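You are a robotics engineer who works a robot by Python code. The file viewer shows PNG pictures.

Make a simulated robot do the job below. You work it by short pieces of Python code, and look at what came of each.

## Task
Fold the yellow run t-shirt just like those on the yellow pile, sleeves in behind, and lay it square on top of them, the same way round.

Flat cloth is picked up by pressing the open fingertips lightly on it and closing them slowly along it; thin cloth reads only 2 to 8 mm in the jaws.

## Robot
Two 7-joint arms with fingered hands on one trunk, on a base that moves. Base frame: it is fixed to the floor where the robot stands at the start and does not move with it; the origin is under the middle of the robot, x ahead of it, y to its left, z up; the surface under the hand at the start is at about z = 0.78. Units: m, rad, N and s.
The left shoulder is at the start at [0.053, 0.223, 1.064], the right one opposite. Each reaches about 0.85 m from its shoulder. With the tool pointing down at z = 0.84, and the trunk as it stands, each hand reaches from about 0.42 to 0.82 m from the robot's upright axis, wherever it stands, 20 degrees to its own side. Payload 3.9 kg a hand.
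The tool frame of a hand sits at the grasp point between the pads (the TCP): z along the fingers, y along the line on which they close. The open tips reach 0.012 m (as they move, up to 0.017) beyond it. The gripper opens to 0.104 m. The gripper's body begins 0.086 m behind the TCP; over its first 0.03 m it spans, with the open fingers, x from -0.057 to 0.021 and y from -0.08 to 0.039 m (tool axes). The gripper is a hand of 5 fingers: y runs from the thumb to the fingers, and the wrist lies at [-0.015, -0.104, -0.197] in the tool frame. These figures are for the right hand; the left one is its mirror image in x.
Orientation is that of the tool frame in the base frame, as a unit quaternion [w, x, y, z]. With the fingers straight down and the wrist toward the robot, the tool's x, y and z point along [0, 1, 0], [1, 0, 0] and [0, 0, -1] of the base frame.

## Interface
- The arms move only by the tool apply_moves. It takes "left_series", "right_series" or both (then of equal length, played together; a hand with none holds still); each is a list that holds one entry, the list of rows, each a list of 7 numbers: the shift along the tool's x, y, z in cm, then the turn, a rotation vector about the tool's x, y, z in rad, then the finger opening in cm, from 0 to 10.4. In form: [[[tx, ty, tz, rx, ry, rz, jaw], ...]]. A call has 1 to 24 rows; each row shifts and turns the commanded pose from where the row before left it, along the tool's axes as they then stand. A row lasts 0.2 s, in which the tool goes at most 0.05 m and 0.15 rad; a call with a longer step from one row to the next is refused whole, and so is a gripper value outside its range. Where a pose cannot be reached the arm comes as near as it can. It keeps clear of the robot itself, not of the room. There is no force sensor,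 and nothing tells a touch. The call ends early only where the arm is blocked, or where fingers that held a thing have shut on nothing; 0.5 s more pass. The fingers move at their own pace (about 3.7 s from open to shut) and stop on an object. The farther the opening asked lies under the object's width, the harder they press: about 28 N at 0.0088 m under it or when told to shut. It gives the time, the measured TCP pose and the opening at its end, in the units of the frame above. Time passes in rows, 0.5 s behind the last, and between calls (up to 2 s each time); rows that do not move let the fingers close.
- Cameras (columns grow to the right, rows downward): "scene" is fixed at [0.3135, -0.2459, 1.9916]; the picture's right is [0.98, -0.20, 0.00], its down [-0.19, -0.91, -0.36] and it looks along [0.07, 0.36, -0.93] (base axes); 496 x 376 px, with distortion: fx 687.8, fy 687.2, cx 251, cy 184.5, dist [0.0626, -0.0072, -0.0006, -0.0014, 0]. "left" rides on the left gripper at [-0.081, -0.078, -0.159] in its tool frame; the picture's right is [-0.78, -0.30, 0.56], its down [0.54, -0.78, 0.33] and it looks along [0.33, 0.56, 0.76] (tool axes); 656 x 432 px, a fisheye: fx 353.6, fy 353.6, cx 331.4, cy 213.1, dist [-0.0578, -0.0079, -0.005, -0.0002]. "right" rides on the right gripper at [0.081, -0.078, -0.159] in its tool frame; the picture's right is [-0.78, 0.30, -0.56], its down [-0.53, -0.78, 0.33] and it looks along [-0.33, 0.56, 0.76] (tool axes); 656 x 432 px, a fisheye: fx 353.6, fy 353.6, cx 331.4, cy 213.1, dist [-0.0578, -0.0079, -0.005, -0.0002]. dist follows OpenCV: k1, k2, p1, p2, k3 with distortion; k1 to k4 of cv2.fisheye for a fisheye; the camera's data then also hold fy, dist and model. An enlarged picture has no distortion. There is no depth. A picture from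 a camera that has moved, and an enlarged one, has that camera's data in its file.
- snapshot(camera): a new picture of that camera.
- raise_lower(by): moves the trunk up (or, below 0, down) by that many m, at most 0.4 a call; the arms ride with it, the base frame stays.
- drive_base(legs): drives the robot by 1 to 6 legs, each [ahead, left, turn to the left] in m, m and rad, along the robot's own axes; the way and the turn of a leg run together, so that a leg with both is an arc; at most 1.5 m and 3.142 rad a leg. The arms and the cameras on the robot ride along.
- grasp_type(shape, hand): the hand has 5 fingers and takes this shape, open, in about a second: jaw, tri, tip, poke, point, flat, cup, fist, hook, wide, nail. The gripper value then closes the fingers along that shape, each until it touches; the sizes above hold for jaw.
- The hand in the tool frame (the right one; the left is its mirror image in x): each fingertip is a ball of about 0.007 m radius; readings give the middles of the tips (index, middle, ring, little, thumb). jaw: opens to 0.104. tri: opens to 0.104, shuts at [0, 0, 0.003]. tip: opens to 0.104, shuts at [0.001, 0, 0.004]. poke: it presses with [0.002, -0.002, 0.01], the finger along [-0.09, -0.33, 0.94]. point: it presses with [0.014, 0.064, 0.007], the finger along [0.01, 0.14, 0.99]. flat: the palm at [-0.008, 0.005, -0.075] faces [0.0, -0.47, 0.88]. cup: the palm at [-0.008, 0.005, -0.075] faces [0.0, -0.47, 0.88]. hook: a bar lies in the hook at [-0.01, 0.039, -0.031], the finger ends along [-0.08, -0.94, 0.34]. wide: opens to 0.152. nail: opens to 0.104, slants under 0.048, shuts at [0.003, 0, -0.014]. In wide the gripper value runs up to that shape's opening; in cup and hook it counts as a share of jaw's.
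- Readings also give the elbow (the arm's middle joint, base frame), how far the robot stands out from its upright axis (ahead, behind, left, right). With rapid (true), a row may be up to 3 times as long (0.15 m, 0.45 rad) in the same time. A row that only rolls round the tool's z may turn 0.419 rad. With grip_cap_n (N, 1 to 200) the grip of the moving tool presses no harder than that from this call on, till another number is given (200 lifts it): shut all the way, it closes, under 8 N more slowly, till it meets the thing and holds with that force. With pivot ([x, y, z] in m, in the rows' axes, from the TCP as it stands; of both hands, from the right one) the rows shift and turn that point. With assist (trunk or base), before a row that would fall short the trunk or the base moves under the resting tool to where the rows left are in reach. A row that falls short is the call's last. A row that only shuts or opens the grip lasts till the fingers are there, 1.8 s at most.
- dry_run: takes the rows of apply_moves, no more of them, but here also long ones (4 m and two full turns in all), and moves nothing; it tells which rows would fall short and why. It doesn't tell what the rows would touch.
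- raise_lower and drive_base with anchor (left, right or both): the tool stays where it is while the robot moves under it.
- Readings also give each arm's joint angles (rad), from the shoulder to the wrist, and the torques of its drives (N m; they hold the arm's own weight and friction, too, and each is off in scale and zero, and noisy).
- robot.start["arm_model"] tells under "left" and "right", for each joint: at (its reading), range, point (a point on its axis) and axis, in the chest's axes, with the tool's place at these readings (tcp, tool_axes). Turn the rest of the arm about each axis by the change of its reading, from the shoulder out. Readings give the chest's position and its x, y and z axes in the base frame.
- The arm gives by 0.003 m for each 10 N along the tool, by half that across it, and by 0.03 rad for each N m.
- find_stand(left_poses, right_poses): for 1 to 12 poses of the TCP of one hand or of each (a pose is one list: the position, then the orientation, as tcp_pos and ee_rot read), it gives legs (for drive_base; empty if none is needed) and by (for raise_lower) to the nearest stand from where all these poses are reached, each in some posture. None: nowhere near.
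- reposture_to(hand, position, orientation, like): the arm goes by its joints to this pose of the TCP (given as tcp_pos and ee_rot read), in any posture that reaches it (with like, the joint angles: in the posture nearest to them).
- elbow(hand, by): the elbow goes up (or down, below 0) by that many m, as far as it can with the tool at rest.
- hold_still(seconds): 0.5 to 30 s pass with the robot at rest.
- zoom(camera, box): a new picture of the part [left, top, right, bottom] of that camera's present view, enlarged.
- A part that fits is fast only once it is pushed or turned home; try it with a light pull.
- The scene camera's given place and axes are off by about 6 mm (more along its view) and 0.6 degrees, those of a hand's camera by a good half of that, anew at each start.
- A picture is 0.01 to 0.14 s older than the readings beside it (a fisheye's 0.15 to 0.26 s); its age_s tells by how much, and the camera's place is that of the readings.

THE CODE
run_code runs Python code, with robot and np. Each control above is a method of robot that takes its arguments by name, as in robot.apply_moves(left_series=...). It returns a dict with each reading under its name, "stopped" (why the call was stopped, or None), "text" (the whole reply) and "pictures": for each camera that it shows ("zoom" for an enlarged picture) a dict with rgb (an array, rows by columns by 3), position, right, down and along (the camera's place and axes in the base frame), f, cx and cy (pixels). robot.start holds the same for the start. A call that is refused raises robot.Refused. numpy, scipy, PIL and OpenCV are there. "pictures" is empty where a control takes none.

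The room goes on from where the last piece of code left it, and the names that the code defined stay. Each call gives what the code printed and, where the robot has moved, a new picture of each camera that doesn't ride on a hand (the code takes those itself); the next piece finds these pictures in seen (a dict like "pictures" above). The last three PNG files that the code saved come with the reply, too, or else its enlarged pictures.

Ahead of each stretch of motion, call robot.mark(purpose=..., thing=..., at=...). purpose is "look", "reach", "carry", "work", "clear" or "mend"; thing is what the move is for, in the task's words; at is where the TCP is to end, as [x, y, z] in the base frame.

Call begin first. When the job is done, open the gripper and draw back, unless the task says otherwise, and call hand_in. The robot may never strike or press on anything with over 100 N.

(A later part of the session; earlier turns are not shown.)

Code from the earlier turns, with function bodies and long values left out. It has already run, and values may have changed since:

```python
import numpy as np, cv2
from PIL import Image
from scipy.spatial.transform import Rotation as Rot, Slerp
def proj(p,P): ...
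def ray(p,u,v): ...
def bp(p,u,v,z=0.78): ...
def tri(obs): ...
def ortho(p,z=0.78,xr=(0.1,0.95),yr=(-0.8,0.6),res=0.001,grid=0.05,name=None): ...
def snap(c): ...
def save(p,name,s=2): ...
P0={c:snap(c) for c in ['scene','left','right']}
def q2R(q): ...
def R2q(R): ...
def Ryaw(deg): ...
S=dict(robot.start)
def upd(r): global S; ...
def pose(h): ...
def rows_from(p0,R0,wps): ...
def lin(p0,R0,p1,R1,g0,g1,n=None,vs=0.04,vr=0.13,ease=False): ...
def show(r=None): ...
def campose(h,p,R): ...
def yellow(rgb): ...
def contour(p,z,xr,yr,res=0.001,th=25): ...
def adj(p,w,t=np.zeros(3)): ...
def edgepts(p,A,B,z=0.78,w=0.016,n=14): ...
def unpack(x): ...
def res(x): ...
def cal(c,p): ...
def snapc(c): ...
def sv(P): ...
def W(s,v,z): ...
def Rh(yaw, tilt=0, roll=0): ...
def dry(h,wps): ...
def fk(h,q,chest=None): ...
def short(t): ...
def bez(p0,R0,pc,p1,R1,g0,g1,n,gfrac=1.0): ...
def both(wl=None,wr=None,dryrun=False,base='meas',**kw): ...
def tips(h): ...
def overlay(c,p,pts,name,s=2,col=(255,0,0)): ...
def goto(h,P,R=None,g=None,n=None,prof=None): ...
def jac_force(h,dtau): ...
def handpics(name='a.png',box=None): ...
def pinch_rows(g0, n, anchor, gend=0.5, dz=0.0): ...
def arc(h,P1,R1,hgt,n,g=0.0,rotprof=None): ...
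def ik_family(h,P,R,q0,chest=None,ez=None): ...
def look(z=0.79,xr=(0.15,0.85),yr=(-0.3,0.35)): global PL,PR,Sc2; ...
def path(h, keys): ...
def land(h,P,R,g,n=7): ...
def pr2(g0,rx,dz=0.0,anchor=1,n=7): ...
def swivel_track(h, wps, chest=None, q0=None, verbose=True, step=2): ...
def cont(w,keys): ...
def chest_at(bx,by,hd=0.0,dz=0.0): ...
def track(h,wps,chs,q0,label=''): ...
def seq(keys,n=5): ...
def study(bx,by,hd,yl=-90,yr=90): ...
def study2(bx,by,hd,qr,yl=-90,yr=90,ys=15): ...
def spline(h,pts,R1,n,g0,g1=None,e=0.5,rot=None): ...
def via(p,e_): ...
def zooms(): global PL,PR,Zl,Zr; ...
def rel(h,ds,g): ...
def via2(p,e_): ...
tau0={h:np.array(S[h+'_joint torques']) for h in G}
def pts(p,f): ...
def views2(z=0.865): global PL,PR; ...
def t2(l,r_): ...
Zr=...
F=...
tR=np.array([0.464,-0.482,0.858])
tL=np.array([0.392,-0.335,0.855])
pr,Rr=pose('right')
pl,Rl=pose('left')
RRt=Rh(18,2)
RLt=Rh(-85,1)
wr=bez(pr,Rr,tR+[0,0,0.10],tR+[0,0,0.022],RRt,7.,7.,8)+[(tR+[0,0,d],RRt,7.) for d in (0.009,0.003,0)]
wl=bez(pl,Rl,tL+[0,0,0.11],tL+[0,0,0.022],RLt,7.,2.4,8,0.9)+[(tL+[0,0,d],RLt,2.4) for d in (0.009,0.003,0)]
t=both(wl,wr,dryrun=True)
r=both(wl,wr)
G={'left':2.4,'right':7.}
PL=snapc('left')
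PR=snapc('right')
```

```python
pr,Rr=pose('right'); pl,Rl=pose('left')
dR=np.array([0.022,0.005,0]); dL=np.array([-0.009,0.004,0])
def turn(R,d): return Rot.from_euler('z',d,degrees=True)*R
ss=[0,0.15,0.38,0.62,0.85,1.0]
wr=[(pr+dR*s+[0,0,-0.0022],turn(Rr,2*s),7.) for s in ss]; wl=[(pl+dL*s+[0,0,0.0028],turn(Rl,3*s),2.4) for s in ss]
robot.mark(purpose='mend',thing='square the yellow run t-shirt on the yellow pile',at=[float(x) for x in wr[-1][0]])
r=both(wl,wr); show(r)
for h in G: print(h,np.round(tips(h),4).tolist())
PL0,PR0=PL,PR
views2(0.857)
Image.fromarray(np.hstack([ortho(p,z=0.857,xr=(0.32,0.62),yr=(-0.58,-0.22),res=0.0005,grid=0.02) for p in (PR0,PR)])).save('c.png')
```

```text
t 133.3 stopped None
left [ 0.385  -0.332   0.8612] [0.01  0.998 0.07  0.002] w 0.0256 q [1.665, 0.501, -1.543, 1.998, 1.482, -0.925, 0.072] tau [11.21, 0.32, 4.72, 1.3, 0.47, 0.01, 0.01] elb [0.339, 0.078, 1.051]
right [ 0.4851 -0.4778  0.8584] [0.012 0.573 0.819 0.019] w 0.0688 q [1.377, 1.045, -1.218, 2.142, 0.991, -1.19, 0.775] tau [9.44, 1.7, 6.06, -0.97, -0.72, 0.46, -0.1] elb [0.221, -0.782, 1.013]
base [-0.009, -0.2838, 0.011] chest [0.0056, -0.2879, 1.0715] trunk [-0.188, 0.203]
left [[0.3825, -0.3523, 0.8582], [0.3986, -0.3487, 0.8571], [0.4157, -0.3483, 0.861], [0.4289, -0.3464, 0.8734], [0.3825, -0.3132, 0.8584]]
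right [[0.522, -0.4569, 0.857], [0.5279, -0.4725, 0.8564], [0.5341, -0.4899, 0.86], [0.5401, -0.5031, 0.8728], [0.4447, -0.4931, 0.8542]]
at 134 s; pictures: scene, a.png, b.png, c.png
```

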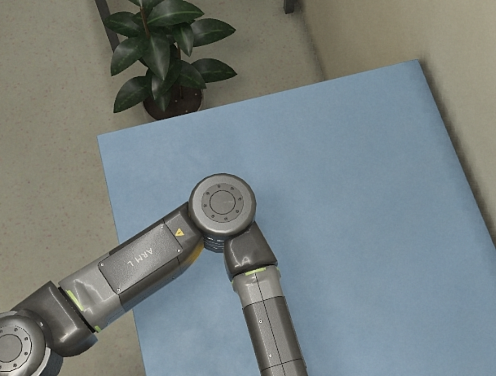

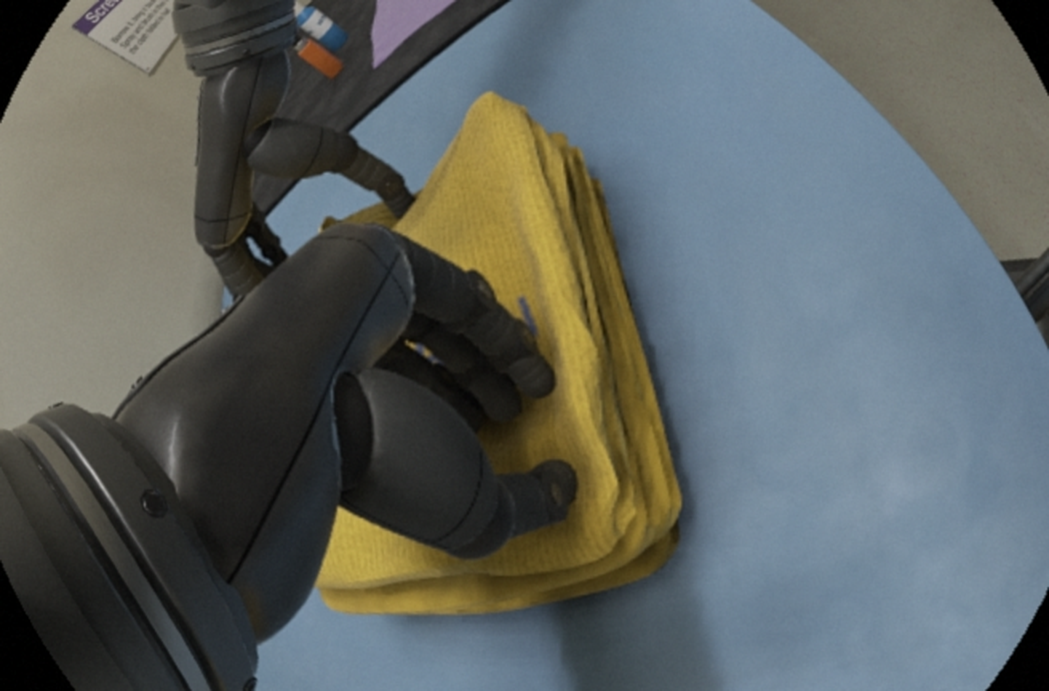

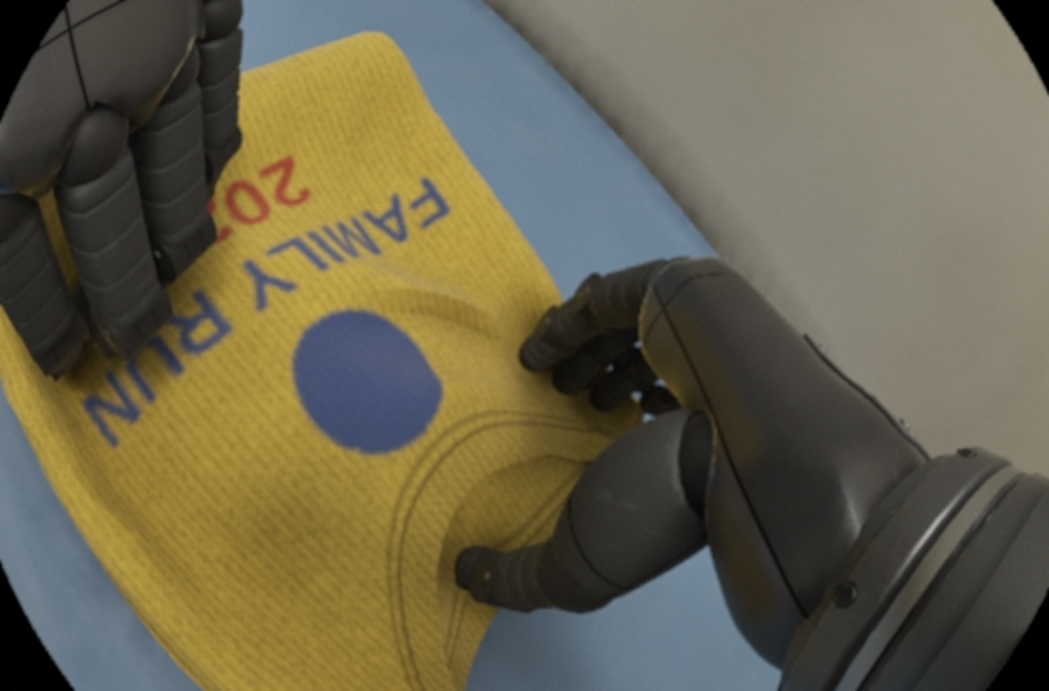

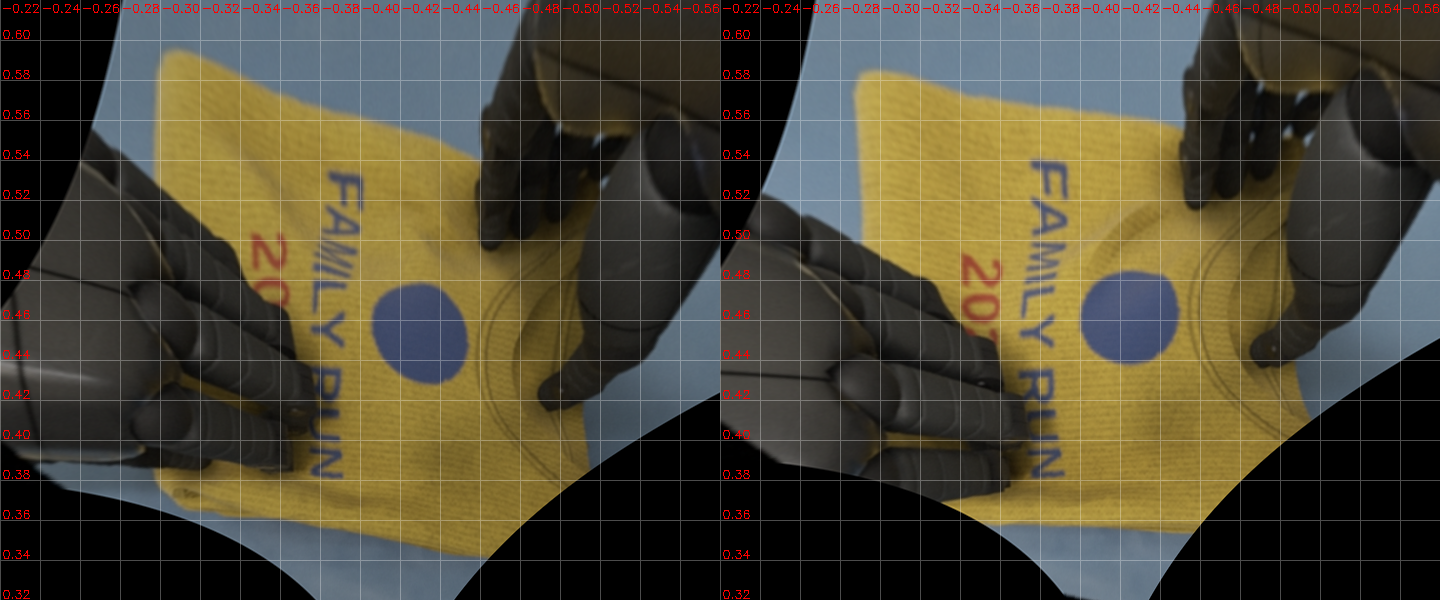

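```python
pr,Rr=pose('right'); pl,Rl=pose('left')
tR=np.array([0.40,-0.58,1.01]); tL=np.array([0.38,-0.12,1.0])
wr=[(pr+[0,0,d],Rr,7.) for d in (0.008,0.025,0.05)]
wr+=bez(wr[-1][0],Rr,[0.475,-0.49,0.98],tR,Rh(50,-3),7.,10.4,10)
wl=[(pl+[0,0,d],Rl,g) for d,g in ((0.008,2.8),(0.025,3.2),(0.05,3.7))]
wl+=bez(wl[-1][0],Rl,[0.385,-0.31,0.98],tL,Rh(-75,3),3.7,9.0,10)
t=both(wl,wr,dryrun=True); print(short(t))
if t.startswith('every'):
    robot.mark(purpose='clear',thing='yellow pile',at=[float(x) for x in tR])
    r=both(wl,wr); show(r); G={'left':9.,'right':10.4}
    PL=snapc('left'); PR=snapc('right')
    def boxof(p,m=25):
        uv=proj(p,np.array([[x,y,z] for x in (0.35,0.57) for y in (-0.28,-0.53) for z in (0.79,0.87)])); a=uv.min(0)-m; b=uv.max(0)+m
        return [int(max(a[0],0)),int(max(a[1],0)),int(min(b[0],656)),int(min(b[1],432))]
    Zr=cal('right',robot.zoom(camera='right',box=boxof(PR))['pictures']['zoom']); save(Zr,'a.png',1.6)
    Zl=cal('left',robot.zoom(camera='left',box=boxof(PL))['pictures']['zoom']); save(Zl,'b.png',1.6)
    im=ortho(PR,z=0.863,xr=(0.32,0.62),yr=(-0.58,-0.22),res=0.0004,grid=0.02)
    pile_out=np.array([[0.547,-0.298],[0.45,-0.285],[0.383,-0.285],[0.364,-0.295],[0.36,-0.31],[0.355,-0.503],[0.384,-0.513],[0.396,-0.525],[0.424,-0.516],[0.451,-0.514],[0.481,-0.519],[0.5,-0.528],[0.546,-0.505],[0.551,-0.418]])
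    cv2.polylines(im,[np.int32(np.c_[(-0.22-pile_out[:,1])/0.0004,(0.62-pile_out[:,0])/0.0004])],True,(255,0,0),1)
    Image.fromarray(im).save('c.png')
```

```text
every row is in reach
t 138.6 stopped None
left [ 0.3785 -0.1186  0.9975] [0.027 0.991 0.129 0.003] w 0.0922 q [1.82, 1.14, -1.255, 2.105, 2.032, -1.227, -0.307] tau [10.32, -0.89, 6.29, -1.3, 0.11, 0.75, 0.02] elb [0.194, 0.227, 1.088]
right [ 0.4015 -0.5783  1.0084] [-0.011  0.343  0.939 -0.03 ] w 0.0986 q [1.623, 1.33, -0.951, 2.018, 1.864, -1.473, -0.113] tau [8.83, 0.12, 7.67, -1.67, 0.04, 0.77, 0.0] elb [0.143, -0.823, 1.069]
base [-0.009, -0.2837, 0.011] chest [0.0064, -0.2872, 1.0714] trunk [-0.188, 0.203]
at 139 s; pictures: scene, a.png, b.png, c.png
```

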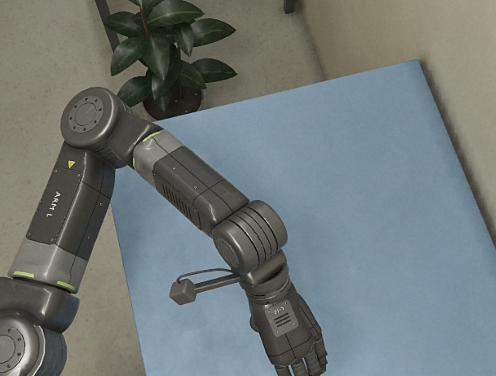

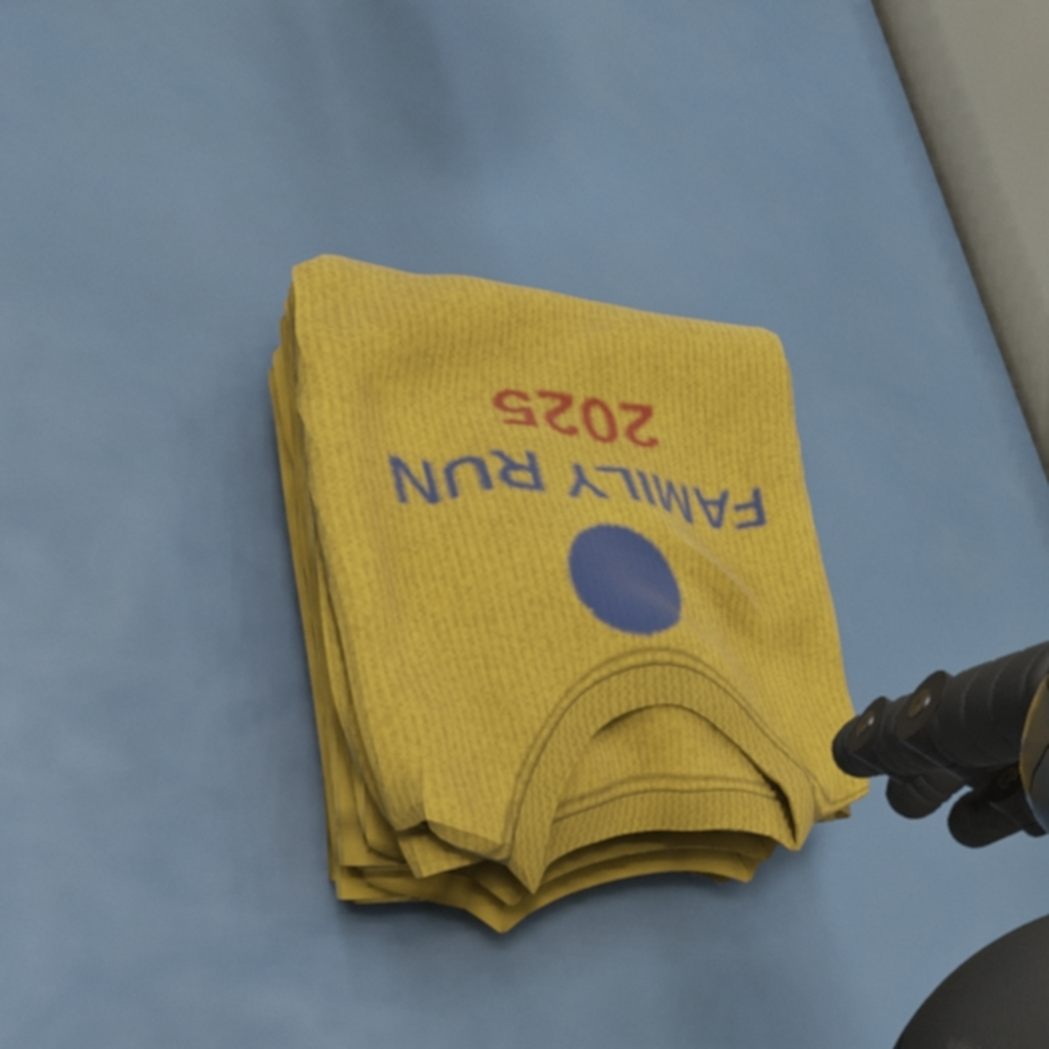

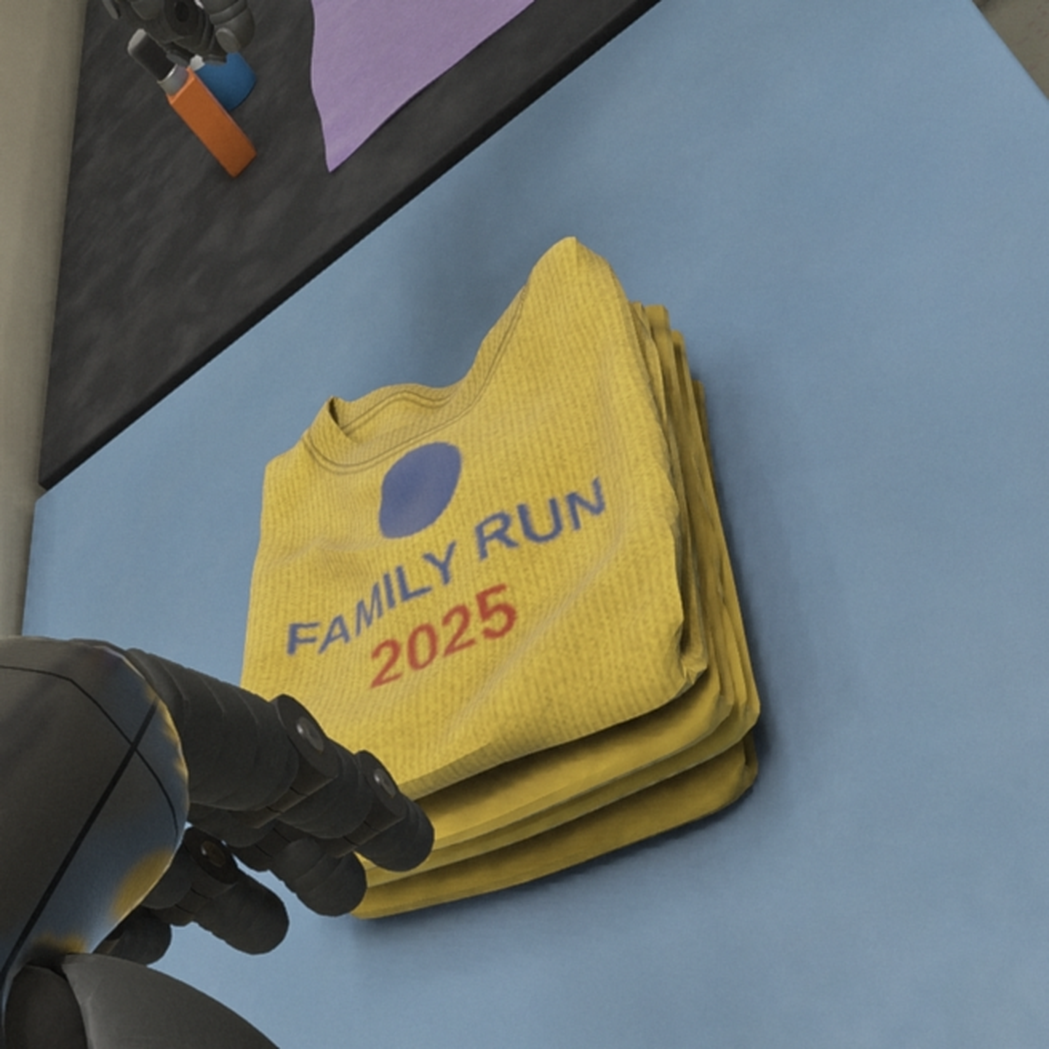

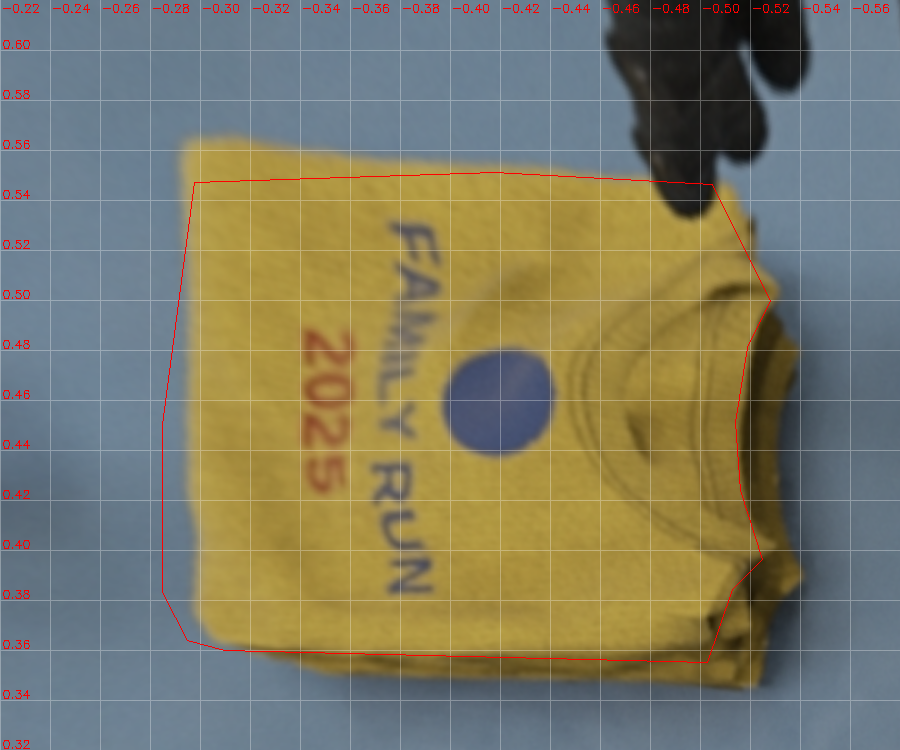

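```python
F={'far collar tip':((331,398),(797,848)),'near shoulder top':((572,238),(425,822)),'far shoulder':((266,465),(868,790)),'N top right':((601,478),(402,503)),'F top left':((290,624),(766,524)),'near fold corner':((682,672),(305,262)),'front neck':((385,425),(668,703))}
for k_,v in F.items(): print(k_,*t2(*v))
PL=snapc('left'); PR=snapc('right'); save(PL,'a.png',1.5); save(PR,'b.png',1.5)
Image.fromarray(np.hstack([P0['scene']['rgb'],snap('scene')['rgb']])).save('c.png')
```

```text
far collar tip [ 0.506 -0.531  0.86 ] [0.0007 0.0007]
near shoulder top [ 0.37  -0.506  0.874] [0.0005 0.0005]
far shoulder [ 0.546 -0.513  0.862] [0.0008 0.0008]
N top right [ 0.384 -0.392  0.859] [0.0022 0.0022]
F top left [ 0.526 -0.396  0.867] [0.001 0.001]
near fold corner [ 0.369 -0.296  0.854] [0.0012 0.0012]
front neck [ 0.465 -0.472  0.87 ] [0.0029 0.0029]
at 139 s; pictures: a.png, b.png, c.png
```

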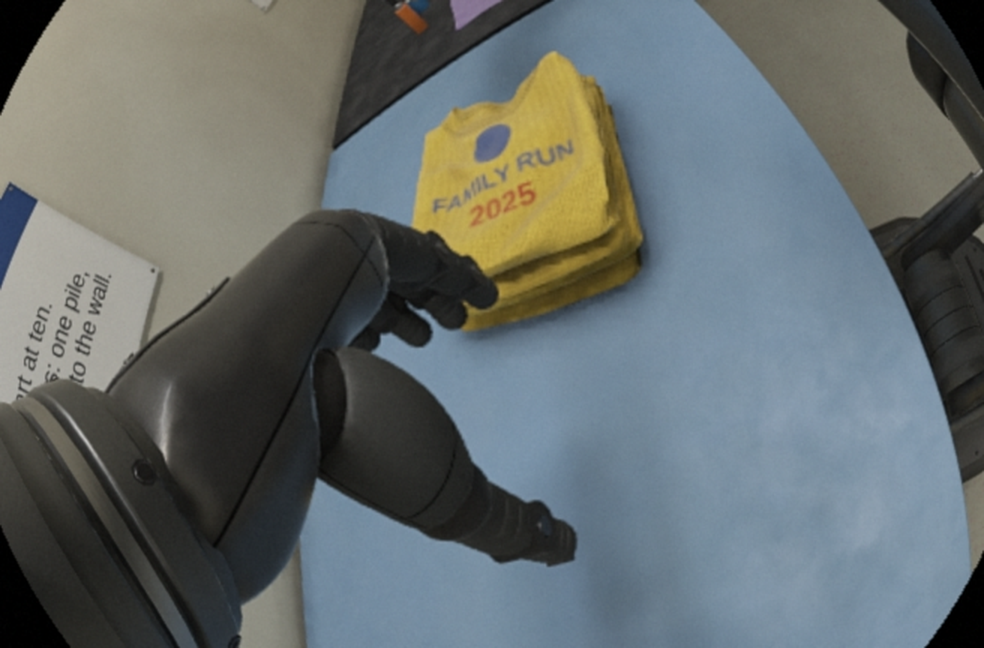

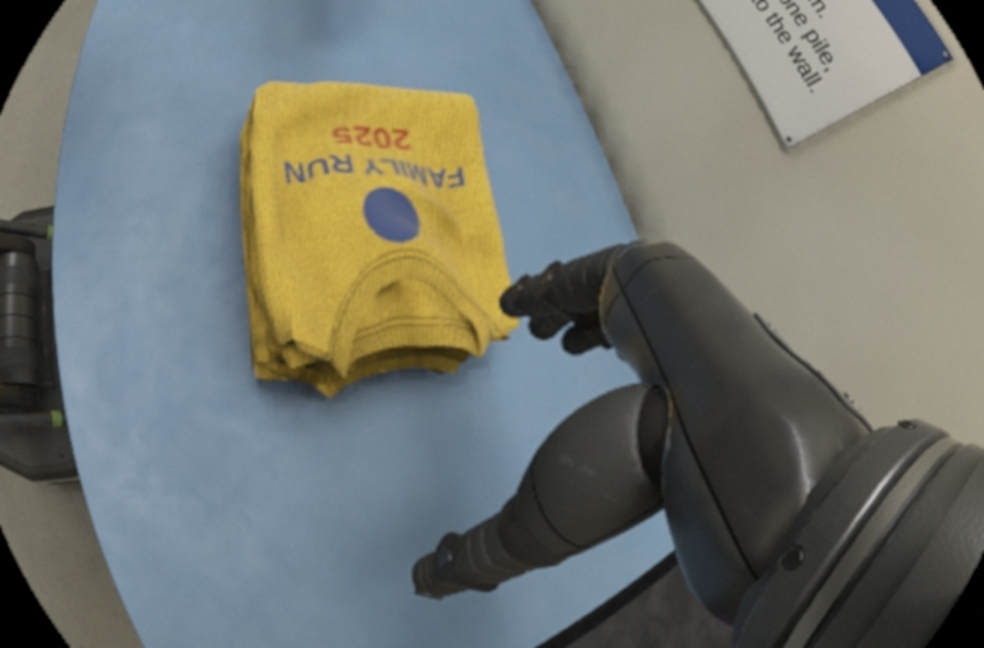

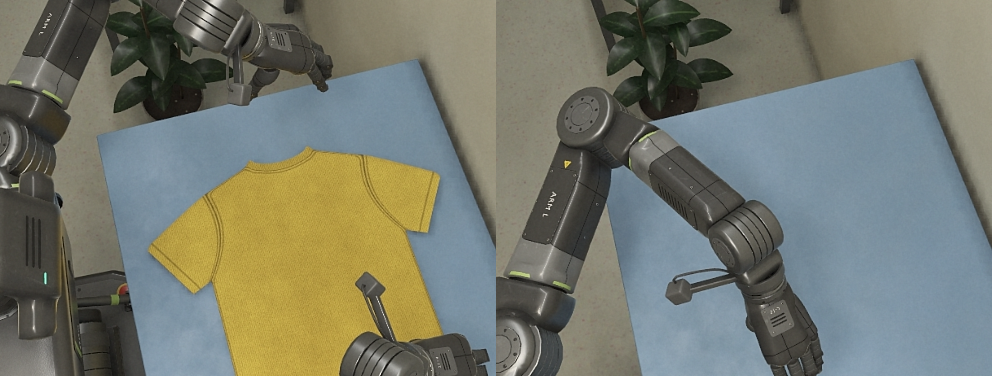

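Request:
hand_in()

```text
Handed in.
```

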